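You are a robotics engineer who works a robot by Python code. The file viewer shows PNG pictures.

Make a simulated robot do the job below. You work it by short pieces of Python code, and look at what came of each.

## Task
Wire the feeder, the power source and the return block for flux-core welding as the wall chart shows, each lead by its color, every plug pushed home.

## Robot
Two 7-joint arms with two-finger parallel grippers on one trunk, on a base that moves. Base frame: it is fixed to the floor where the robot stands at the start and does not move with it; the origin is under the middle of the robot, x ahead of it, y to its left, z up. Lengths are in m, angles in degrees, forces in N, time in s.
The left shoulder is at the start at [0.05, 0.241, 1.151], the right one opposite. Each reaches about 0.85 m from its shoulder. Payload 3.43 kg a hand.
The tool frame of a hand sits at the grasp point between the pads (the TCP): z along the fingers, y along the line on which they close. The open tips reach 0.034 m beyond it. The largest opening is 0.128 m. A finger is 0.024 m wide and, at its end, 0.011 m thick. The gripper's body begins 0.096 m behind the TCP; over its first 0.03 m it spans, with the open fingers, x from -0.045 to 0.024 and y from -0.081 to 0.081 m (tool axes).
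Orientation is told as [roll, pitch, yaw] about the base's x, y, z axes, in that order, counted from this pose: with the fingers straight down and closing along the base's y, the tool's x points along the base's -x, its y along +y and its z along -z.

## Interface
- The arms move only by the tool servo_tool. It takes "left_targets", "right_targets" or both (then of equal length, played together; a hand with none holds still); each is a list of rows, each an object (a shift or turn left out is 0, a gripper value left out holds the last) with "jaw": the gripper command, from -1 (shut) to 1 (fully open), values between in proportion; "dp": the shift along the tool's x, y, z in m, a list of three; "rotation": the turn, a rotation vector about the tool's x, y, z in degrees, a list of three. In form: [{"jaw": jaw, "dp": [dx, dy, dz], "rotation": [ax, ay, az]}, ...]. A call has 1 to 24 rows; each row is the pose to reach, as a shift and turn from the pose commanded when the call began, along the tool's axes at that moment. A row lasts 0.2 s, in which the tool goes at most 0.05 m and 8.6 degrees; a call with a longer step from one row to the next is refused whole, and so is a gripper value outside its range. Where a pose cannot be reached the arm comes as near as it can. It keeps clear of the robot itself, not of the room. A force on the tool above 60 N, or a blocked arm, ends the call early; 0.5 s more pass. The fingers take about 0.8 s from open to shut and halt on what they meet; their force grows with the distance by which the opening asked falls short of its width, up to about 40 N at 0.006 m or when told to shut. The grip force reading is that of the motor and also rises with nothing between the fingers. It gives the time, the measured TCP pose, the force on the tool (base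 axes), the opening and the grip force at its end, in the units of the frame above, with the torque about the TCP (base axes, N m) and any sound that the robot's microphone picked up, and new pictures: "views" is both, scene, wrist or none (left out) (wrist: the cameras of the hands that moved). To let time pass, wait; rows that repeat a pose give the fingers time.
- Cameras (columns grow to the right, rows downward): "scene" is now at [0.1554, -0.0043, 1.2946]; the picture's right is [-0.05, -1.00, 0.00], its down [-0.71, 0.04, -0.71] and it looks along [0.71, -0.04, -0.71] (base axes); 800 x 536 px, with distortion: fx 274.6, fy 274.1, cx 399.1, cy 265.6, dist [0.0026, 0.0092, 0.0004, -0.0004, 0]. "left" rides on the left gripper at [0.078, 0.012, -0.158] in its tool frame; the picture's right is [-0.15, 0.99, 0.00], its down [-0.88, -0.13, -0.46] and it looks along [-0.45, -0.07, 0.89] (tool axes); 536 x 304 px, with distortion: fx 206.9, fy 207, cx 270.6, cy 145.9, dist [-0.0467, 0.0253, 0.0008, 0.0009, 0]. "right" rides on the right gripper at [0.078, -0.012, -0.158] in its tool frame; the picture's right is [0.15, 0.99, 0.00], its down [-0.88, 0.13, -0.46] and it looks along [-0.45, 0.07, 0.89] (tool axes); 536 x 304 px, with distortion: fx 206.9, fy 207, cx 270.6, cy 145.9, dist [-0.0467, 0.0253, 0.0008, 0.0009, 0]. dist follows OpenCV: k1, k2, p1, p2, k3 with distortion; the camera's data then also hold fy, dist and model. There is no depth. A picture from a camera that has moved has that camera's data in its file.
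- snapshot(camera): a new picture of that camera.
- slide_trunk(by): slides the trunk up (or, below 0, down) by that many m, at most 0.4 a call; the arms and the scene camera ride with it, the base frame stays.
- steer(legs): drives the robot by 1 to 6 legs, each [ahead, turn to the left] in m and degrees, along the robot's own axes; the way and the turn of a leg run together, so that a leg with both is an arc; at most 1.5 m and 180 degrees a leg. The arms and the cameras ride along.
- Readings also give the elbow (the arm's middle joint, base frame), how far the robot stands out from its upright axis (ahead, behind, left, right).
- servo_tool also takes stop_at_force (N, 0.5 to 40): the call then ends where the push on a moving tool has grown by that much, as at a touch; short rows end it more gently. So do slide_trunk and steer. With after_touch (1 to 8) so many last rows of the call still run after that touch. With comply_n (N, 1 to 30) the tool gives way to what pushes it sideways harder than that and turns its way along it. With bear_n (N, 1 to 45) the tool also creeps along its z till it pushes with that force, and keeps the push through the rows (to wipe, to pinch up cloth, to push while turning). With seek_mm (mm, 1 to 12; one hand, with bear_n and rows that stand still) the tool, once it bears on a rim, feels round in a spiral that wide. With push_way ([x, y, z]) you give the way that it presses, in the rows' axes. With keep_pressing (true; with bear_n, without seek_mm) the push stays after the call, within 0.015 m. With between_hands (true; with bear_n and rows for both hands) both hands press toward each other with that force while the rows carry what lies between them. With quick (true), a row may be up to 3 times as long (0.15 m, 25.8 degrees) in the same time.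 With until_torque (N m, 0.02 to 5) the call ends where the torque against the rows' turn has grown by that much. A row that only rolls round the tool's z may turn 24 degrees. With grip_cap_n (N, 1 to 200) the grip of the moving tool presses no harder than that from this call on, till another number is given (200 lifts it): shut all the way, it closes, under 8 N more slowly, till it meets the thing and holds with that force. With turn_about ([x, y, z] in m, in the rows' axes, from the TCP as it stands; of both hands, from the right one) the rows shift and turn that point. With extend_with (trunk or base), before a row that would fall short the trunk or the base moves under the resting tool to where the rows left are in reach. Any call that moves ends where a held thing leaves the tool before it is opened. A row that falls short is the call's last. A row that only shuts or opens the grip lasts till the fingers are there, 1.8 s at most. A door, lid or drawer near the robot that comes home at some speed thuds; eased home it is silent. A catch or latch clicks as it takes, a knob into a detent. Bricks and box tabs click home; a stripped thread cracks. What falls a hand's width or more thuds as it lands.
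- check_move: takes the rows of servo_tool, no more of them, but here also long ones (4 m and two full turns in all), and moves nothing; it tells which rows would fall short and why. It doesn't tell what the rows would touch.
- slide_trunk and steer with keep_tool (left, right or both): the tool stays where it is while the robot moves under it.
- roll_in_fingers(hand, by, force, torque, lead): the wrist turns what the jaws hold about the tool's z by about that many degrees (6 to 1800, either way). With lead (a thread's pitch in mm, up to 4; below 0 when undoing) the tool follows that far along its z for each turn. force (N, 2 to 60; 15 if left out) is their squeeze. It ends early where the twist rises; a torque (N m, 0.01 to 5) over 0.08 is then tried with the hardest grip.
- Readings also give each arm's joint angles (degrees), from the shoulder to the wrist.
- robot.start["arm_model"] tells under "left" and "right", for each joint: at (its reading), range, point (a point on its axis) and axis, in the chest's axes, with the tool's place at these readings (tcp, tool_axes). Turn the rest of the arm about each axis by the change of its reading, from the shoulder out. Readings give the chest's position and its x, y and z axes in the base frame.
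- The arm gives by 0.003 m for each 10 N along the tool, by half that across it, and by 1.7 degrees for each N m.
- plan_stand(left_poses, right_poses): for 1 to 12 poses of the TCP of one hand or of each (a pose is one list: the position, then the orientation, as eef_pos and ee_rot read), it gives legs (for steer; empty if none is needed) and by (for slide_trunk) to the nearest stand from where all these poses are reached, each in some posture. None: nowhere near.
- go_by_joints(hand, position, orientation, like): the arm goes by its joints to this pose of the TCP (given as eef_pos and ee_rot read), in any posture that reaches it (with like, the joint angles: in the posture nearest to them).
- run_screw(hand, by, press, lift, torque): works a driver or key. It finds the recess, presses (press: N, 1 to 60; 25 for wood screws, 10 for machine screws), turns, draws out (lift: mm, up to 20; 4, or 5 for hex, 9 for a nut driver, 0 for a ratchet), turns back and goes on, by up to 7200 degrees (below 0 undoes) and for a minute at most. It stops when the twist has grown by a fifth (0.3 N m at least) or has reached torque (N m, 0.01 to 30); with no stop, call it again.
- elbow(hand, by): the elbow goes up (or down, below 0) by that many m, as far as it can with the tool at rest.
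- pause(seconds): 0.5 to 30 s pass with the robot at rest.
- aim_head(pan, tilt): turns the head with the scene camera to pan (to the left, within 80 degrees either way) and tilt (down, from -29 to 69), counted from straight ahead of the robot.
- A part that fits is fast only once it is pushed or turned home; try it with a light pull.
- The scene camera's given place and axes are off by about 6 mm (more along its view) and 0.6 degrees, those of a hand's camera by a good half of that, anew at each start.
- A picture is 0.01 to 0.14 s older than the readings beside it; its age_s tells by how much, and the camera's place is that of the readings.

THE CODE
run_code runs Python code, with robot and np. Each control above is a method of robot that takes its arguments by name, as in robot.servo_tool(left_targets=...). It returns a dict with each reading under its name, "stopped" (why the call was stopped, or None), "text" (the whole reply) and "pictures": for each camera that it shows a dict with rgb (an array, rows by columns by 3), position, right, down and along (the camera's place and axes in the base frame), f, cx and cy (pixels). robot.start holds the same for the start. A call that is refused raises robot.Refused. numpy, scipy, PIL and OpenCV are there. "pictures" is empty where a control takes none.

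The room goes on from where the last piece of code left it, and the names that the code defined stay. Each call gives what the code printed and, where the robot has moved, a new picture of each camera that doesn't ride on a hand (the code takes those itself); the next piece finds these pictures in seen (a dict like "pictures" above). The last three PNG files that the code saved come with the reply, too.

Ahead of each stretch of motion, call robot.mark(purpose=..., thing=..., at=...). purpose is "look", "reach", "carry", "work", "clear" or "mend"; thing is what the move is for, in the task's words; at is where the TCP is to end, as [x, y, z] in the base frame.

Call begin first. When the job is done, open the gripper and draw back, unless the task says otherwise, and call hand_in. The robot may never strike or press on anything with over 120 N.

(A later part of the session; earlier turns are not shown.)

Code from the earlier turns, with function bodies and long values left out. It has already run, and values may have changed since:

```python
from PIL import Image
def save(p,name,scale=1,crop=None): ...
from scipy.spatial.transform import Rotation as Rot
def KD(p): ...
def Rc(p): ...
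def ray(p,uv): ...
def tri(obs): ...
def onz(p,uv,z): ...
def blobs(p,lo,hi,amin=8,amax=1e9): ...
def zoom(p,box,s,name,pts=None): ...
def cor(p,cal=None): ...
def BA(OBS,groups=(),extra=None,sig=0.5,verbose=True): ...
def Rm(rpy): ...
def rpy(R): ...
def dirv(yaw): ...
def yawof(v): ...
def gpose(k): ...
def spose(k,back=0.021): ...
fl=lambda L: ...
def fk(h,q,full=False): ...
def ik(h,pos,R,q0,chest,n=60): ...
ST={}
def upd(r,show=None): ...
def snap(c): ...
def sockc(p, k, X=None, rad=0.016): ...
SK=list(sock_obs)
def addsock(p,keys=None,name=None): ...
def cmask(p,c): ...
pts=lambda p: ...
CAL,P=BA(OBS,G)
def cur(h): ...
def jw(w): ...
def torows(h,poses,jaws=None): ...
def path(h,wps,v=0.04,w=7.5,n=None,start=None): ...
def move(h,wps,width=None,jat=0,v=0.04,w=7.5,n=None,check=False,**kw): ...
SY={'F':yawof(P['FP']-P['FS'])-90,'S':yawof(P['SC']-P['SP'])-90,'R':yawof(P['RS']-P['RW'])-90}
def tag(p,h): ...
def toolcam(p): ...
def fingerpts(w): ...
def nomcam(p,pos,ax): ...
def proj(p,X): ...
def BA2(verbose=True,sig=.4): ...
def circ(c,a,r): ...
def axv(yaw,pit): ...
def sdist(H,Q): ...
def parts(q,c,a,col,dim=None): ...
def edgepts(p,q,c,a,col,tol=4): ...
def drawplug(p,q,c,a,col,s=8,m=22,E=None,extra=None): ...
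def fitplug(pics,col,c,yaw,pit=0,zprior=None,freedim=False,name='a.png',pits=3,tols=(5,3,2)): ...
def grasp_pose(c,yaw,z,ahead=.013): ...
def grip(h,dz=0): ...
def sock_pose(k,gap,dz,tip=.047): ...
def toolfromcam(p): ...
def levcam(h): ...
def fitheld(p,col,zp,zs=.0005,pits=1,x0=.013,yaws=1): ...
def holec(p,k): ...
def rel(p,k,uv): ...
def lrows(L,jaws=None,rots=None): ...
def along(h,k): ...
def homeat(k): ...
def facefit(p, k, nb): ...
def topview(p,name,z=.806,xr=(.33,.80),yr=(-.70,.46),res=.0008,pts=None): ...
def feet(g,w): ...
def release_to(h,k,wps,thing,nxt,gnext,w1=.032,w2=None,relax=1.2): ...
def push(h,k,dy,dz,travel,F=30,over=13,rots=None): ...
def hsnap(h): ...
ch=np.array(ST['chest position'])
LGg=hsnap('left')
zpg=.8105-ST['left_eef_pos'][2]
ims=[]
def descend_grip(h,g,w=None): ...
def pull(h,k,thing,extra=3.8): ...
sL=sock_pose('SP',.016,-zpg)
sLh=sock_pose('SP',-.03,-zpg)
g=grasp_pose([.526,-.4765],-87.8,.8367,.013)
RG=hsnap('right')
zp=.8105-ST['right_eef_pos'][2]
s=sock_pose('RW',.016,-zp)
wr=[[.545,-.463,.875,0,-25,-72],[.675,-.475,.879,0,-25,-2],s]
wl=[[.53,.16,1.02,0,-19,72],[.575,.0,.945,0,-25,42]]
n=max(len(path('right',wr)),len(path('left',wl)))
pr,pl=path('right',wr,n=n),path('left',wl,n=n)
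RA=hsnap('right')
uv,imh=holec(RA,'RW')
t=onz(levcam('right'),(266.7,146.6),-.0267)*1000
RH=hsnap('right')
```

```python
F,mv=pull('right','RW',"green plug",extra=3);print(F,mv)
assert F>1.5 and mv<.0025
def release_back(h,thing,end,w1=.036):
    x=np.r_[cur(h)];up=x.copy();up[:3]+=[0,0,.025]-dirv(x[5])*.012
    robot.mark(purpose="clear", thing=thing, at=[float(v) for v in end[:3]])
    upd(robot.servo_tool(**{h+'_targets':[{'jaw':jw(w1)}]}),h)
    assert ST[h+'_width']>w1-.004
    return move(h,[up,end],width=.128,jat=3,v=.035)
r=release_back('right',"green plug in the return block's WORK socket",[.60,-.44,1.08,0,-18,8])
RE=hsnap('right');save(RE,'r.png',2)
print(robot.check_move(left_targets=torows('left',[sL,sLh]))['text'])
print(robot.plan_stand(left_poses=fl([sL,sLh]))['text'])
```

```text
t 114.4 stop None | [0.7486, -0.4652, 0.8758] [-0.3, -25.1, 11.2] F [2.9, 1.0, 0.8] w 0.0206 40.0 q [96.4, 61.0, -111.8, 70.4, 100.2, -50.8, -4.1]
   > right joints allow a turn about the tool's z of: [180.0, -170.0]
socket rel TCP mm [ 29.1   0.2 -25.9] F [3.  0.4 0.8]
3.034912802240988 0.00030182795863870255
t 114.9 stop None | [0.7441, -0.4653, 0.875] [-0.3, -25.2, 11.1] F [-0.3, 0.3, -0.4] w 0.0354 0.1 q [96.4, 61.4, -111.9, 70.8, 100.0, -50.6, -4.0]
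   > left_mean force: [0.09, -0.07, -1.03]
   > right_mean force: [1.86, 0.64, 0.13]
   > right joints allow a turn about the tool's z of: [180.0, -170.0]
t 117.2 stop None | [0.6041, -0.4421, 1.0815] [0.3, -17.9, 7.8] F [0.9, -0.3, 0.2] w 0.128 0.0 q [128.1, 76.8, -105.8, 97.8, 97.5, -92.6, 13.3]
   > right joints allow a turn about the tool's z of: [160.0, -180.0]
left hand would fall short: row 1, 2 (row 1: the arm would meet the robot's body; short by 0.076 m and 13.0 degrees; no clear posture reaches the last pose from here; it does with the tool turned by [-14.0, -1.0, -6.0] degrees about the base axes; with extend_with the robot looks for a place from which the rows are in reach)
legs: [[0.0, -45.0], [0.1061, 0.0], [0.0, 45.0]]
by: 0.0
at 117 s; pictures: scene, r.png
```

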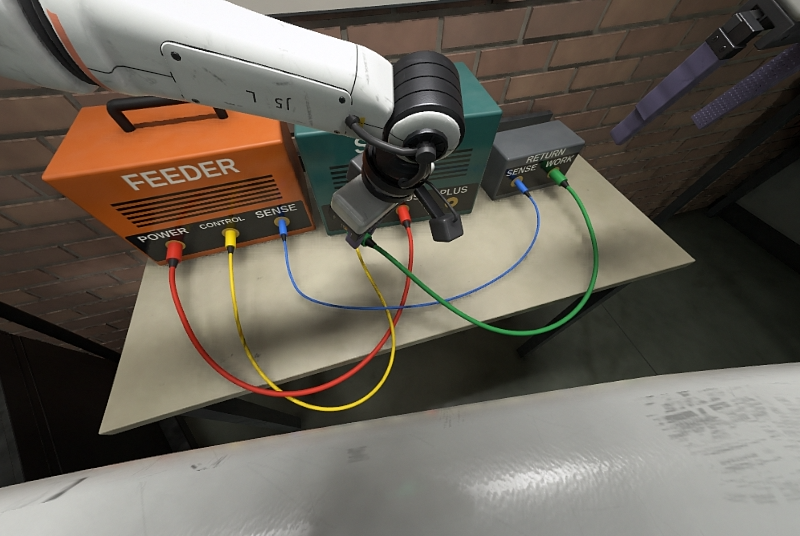

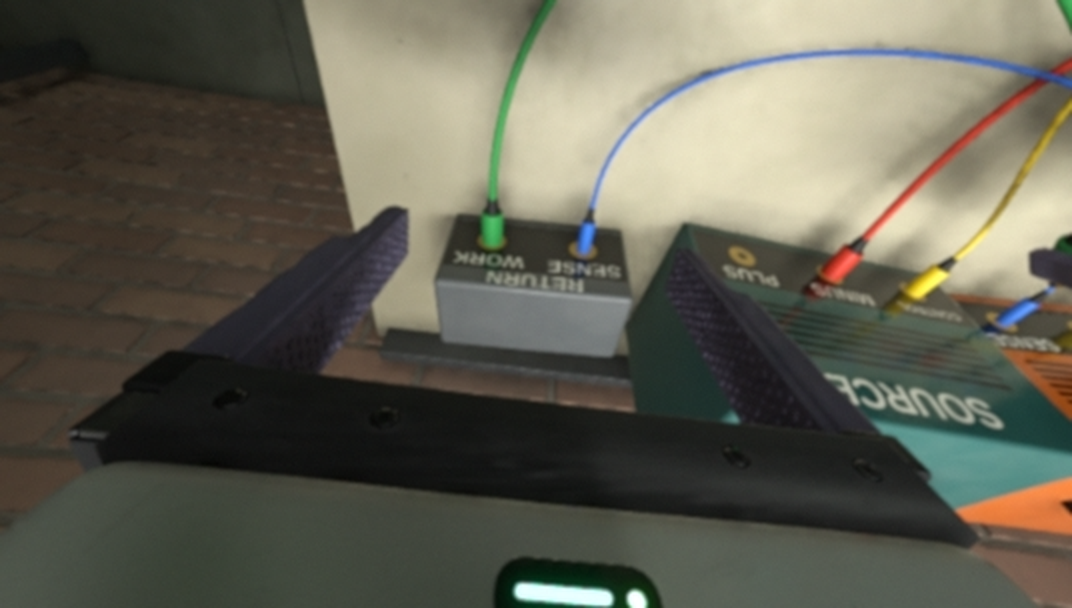

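```python
hsnap('left');bc=np.array([.141,-.002,0])
for th in(10,13,16,20):
    Rz=Rot.from_euler('z',th,degrees=True).as_matrix()
    ps=[np.r_[Rz@(p[:3]-bc)+bc,p[3],p[4],p[5]+th] for p in(sL,sLh)]
    print(th,robot.check_move(left_targets=torows('left',ps))['text'])
print(ST['stands out'])
```

```text
10 every row is in reach
13 every row is in reach
16 every row is in reach
20 every row is in reach
[0.494, 0.28, 0.296, 0.598]
at 117 s; pictures: scene
```

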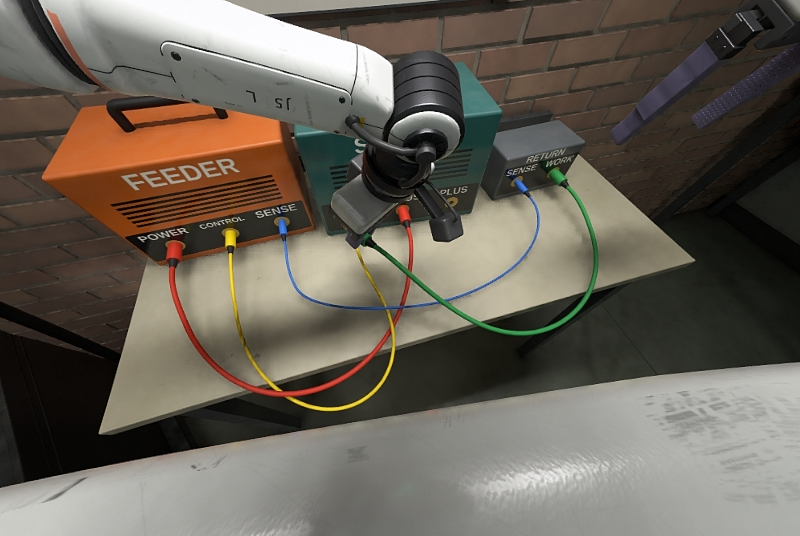

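```python
robot.mark(purpose="carry", thing="green plug to the source's PLUS socket", at=[float(v) for v in sL[:3]])
r=upd(robot.steer(legs=[[0,-14]]),'left');print(r['robot x, y, heading'])
assert r['stopped'] is None
hsnap('left')
wps=[[.605,-.18,.902,0,-25,11],sL]
txt=robot.check_move(left_targets=torows('left',path('left',wps,v=.03)))['text'];print(txt);assert 'every row' in txt
r=move('left',wps,v=.03)
LA=hsnap('left')
uv,imh=holec(LA,'SP');H=rel(LA,'SP',uv)
Image.fromarray(np.hstack([zoom(LGg,(230,80,310,190),8,None),zoom(LA,(230,80,310,190),8,None,uv)])).save('a.png');save(LA,'l.png',2)
```

```text
t 118.7 stop None | [0.5633, -0.1029, 0.9461] [-0.2, -25.1, 28.4] F [0.7, 0.9, 0.1] w 0.0206 39.8 q [108.8, 0.1, -106.4, 96.3, -90.4, 90.0, -44.3]
[0.1376, 0.0015, -14.0]
every row is in reach
t 120.5 stop None | [0.6484, -0.1979, 0.8731] [0.1, -25.0, 4.0] F [0.6, -1.3, -1.0] w 0.0207 40.2 q [97.0, -10.0, -111.8, 68.1, -100.2, 74.4, -80.2]
   > left joints allow a turn about the tool's z of: [90.0, -260.0]
hole by plane [ 63.4938   1.0338 -24.5332] by height [ 62.6717   1.0724 -23.9779] by range [ 63.2411   1.0457 -24.3625]
at 121 s; pictures: scene, a.png, l.png
```

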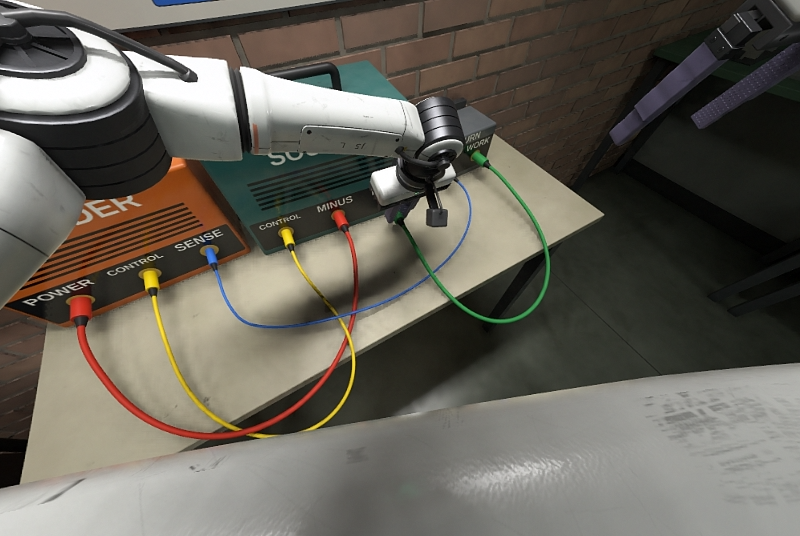

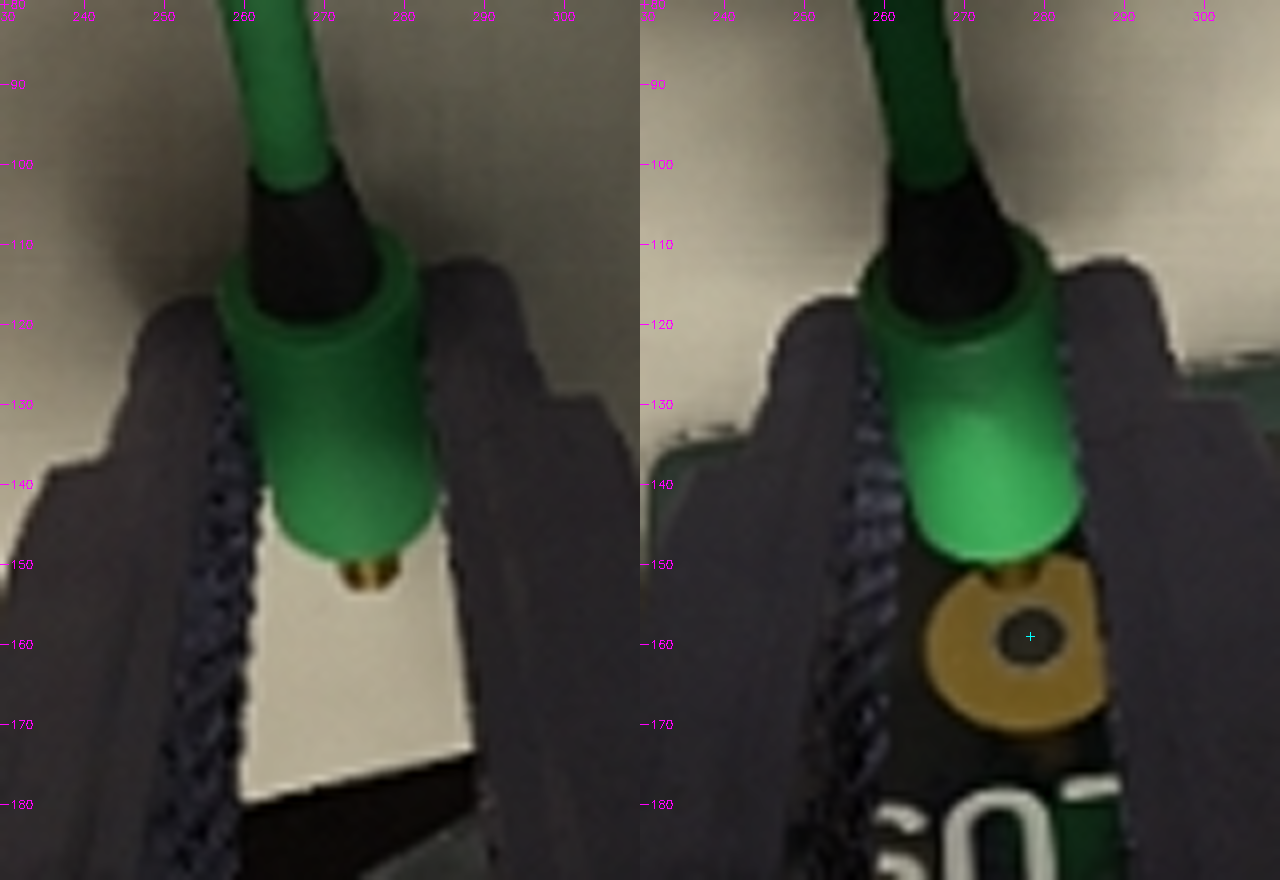

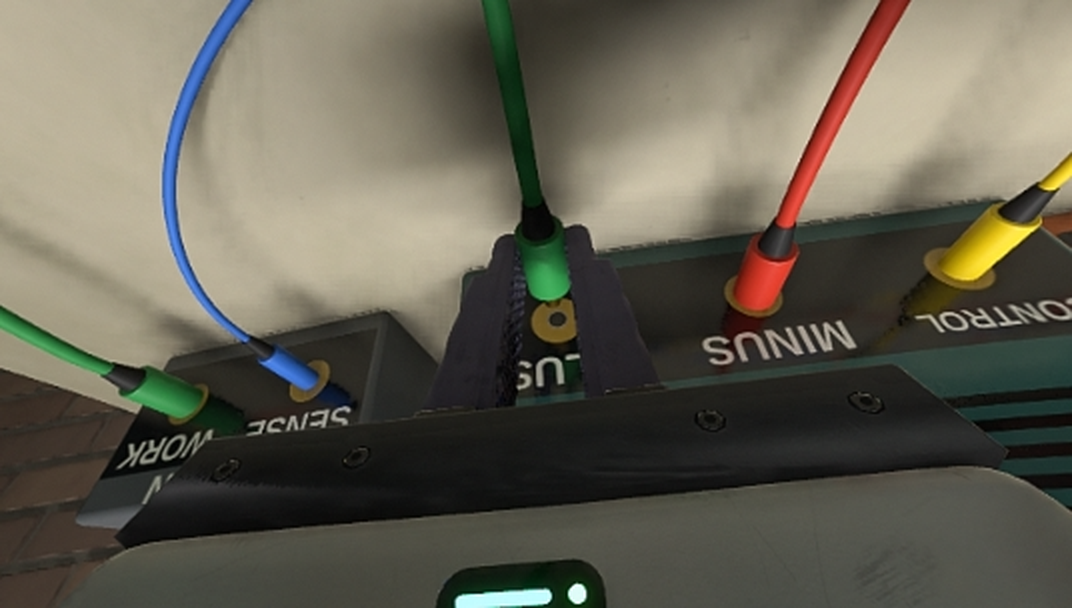

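```python
t=onz(levcam('left'),(276.0,149.8),-.0257)*1000;print(t)
robot.mark(purpose="work", thing="green plug into the source's PLUS socket", at=homeat('SP'))
r=push('left','SP',1.05-t[1],1.4,63.2-(t[0]-14),over=13)
LH=hsnap('left')
zoom(LH,(245,100,305,170),12,'a.png',proj(cor(LH),circ(P['SP'],dirv(SY['S']),.015)[::2]));
```

```text
[ 46.8622   0.3181 -25.7   ]
t 123.2 stop None | [0.6814, -0.1952, 0.8747] [0.3, -24.0, 3.9] F [-18.9, 4.4, -0.1] w 0.0207 40.2 q [95.4, -10.1, -111.4, 60.0, -98.5, 73.3, -88.3]
   > left joints allow a turn about the tool's z of: [80.0, -280.0]
   > heard: snap
socket rel TCP mm [ 31.    0.  -24.8] F [-18.6   5.7  -0.1]
at 123 s; pictures: scene, a.png
```

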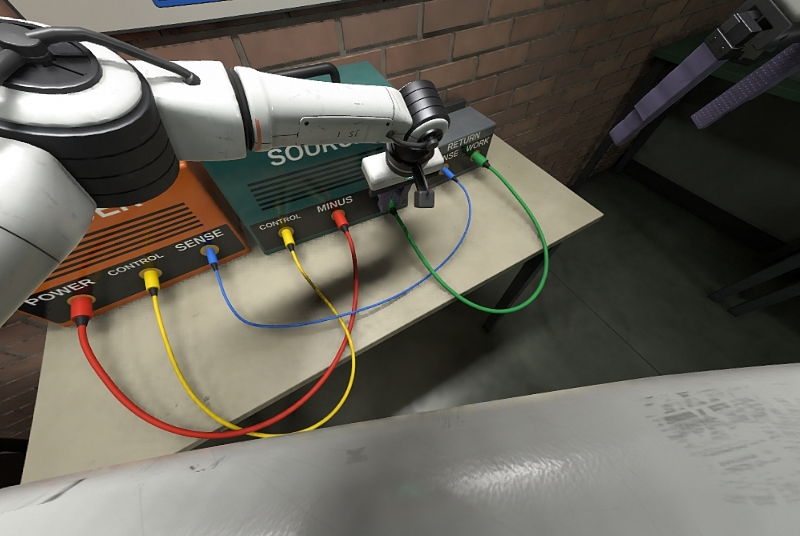

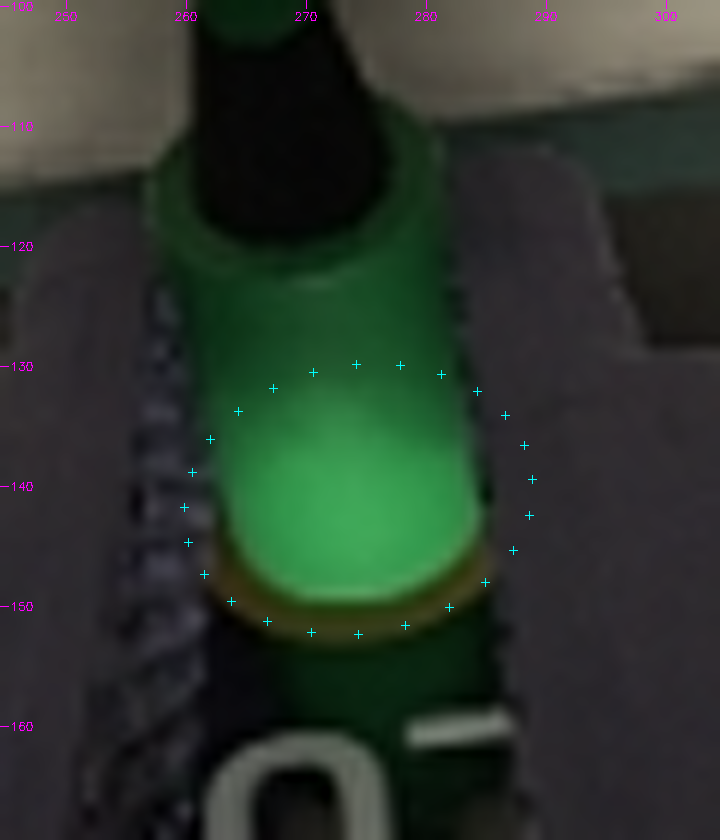

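```python
F,mv=pull('left','SP',"green plug",extra=3.5);print(F,mv)
assert F>1.5 and mv<.0025
r=release_back('left',"green plug in the source's PLUS socket",[.54,.05,1.08,0,-20,0])
LE=hsnap('left');SE=snap('scene');save(LE,'l.png',2)
COL=dict(FP='r',FC='y',FS='b',SC='y',SM='r',SP='g',RS='b',RW='g')
ims=[drawplug(SE,cor(SE),P[k]-dirv(SY[k[0]])*.018,dirv(SY[k[0]]),COL[k],7,26) for k in SK]
Image.fromarray(np.vstack([np.hstack(ims[:4]),np.hstack(ims[4:])])).save('a.png')
```

```text
t 124.0 stop None | [0.6811, -0.1951, 0.8742] [0.0, -24.6, 4.1] F [-0.4, 0.2, -5.1] w 0.0208 39.8 q [95.8, -9.6, -111.6, 61.9, -99.5, 73.0, -86.5]
   > left joints allow a turn about the tool's z of: [80.0, -260.0]
socket rel TCP mm [ 31.3  -0.1 -24.3] F [-0.4  0.2 -5.1]
-0.38532296453075365 0.0002509057070229217
Traceback (most recent call last):
  File "code58", line 3, in <module>
    assert F>1.5 and mv<.0025
           ^^^^^^^^^^^^^^^^^^
AssertionError
at 124 s; pictures: scene
```

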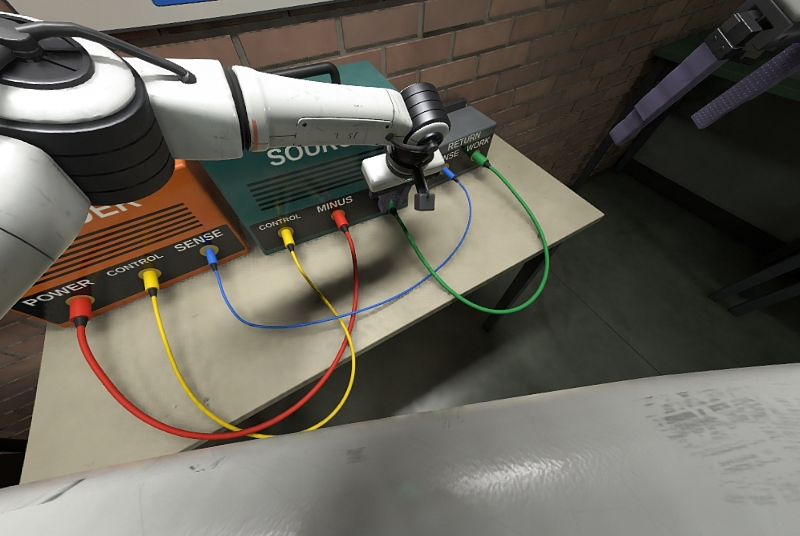

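```python
p0=cur('left')[0]
r=upd(robot.servo_tool(left_targets=lrows([(-2.2,0,-.7)])),'left');along('left','SP');hsnap('left')
assert np.array(ST['left_ft_force'])@dirv(4)>1.5 and (p0-cur('left')[0])@dirv(4)<.0015
r=release_back('left',"green plug in the source's PLUS socket",[.54,.05,1.08,0,-20,0])
LE=hsnap('left');SE=snap('scene');save(LE,'l.png',2)
COL=dict(FP='r',FC='y',FS='b',SC='y',SM='r',SP='g',RS='b',RW='g')
ims=[drawplug(SE,cor(SE),P[k]-dirv(SY[k[0]])*.018,dirv(SY[k[0]]),COL[k],7,26) for k in SK]
Image.fromarray(np.vstack([np.hstack(ims[:4]),np.hstack(ims[4:])])).save('a.png')
ims=[drawplug(LE,cor(LE),P[k]-dirv(SY[k[0]])*.018,dirv(SY[k[0]]),COL[k],8,20) for k in SK]
Image.fromarray(np.vstack([np.hstack(ims[:4]),np.hstack(ims[4:])])).save('b.png')
```

```text
t 124.4 stop None | [0.681, -0.1946, 0.8747] [-0.1, -24.8, 4.2] F [3.1, -1.4, -5.3] w 0.0208 39.9 q [95.9, -9.5, -111.7, 62.3, -99.8, 72.9, -86.0]
   > left joints allow a turn about the tool's z of: [80.0, -260.0]
socket rel TCP mm [ 31.4  -0.6 -24.8] F [ 3.  -1.6 -5.3]
t 126.0 stop None | [0.6812, -0.1946, 0.8748] [-0.1, -24.8, 4.2] F [0.3, 0.0, -0.8] w 0.0354 0.1 q [95.8, -9.6, -111.7, 62.0, -99.7, 72.8, -86.3]
   > left_mean force: [-0.23, 0.12, -0.25]
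   > right_mean force: [-0.23, -0.07, 0.07]
   > left joints allow a turn about the tool's z of: [80.0, -260.0]
t 129.1 stop None | [0.5379, 0.0507, 1.0835] [-0.1, -20.2, 0.0] F [-0.2, -0.7, -0.3] w 0.128 0.0 q [124.1, 39.7, -91.7, 126.2, -76.9, 94.2, -80.6]
   > left joints allow a turn about the tool's z of: [90.0, -270.0]
at 129 s; pictures: scene, l.png, a.png, b.png
```

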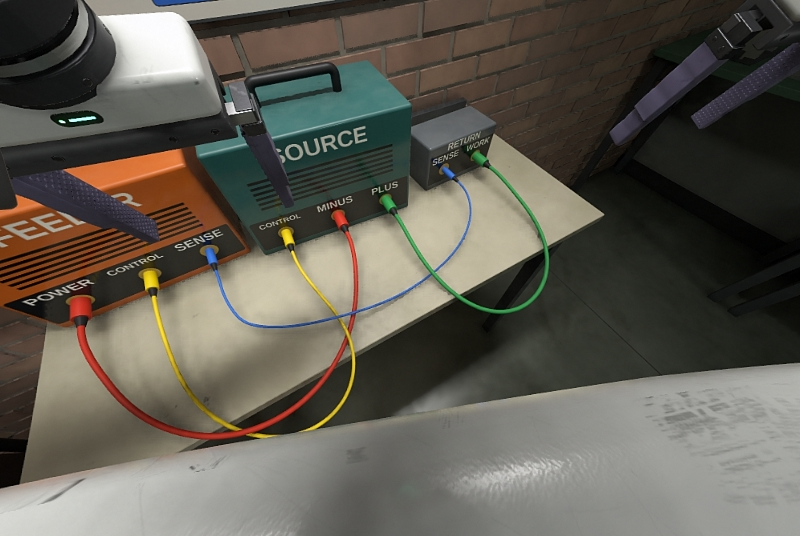

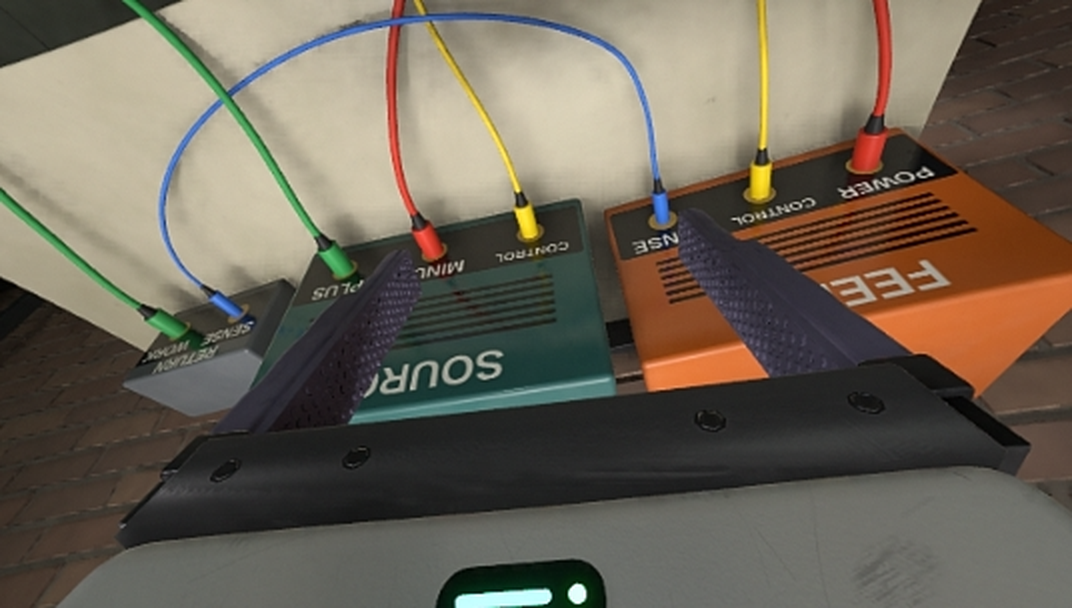

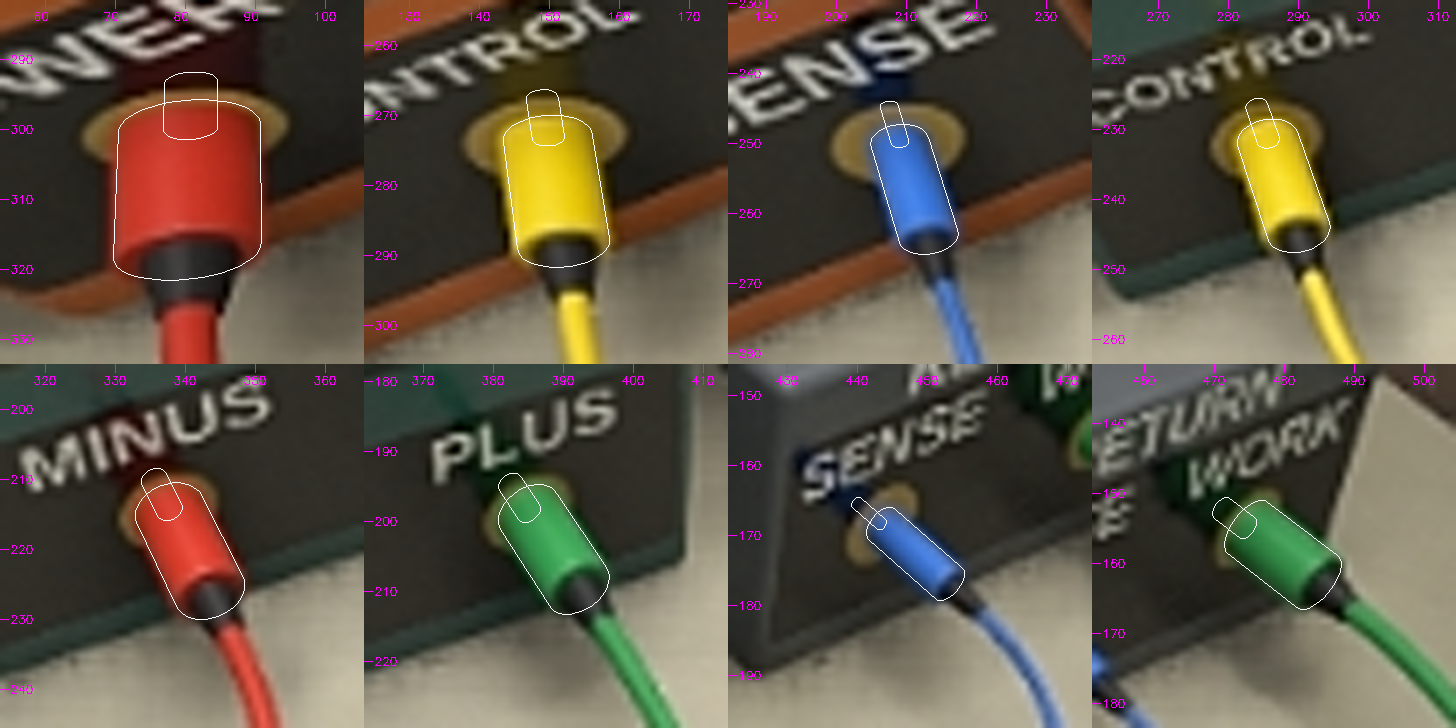

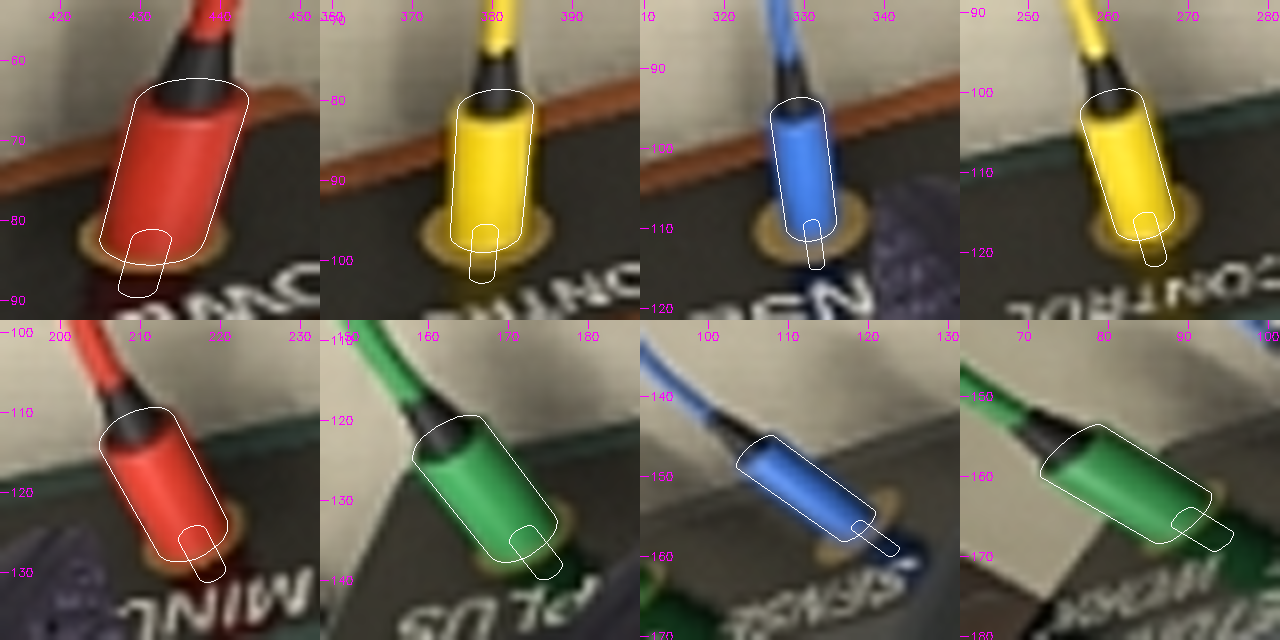

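Request:
hand_in()

```text
Handed in.
```

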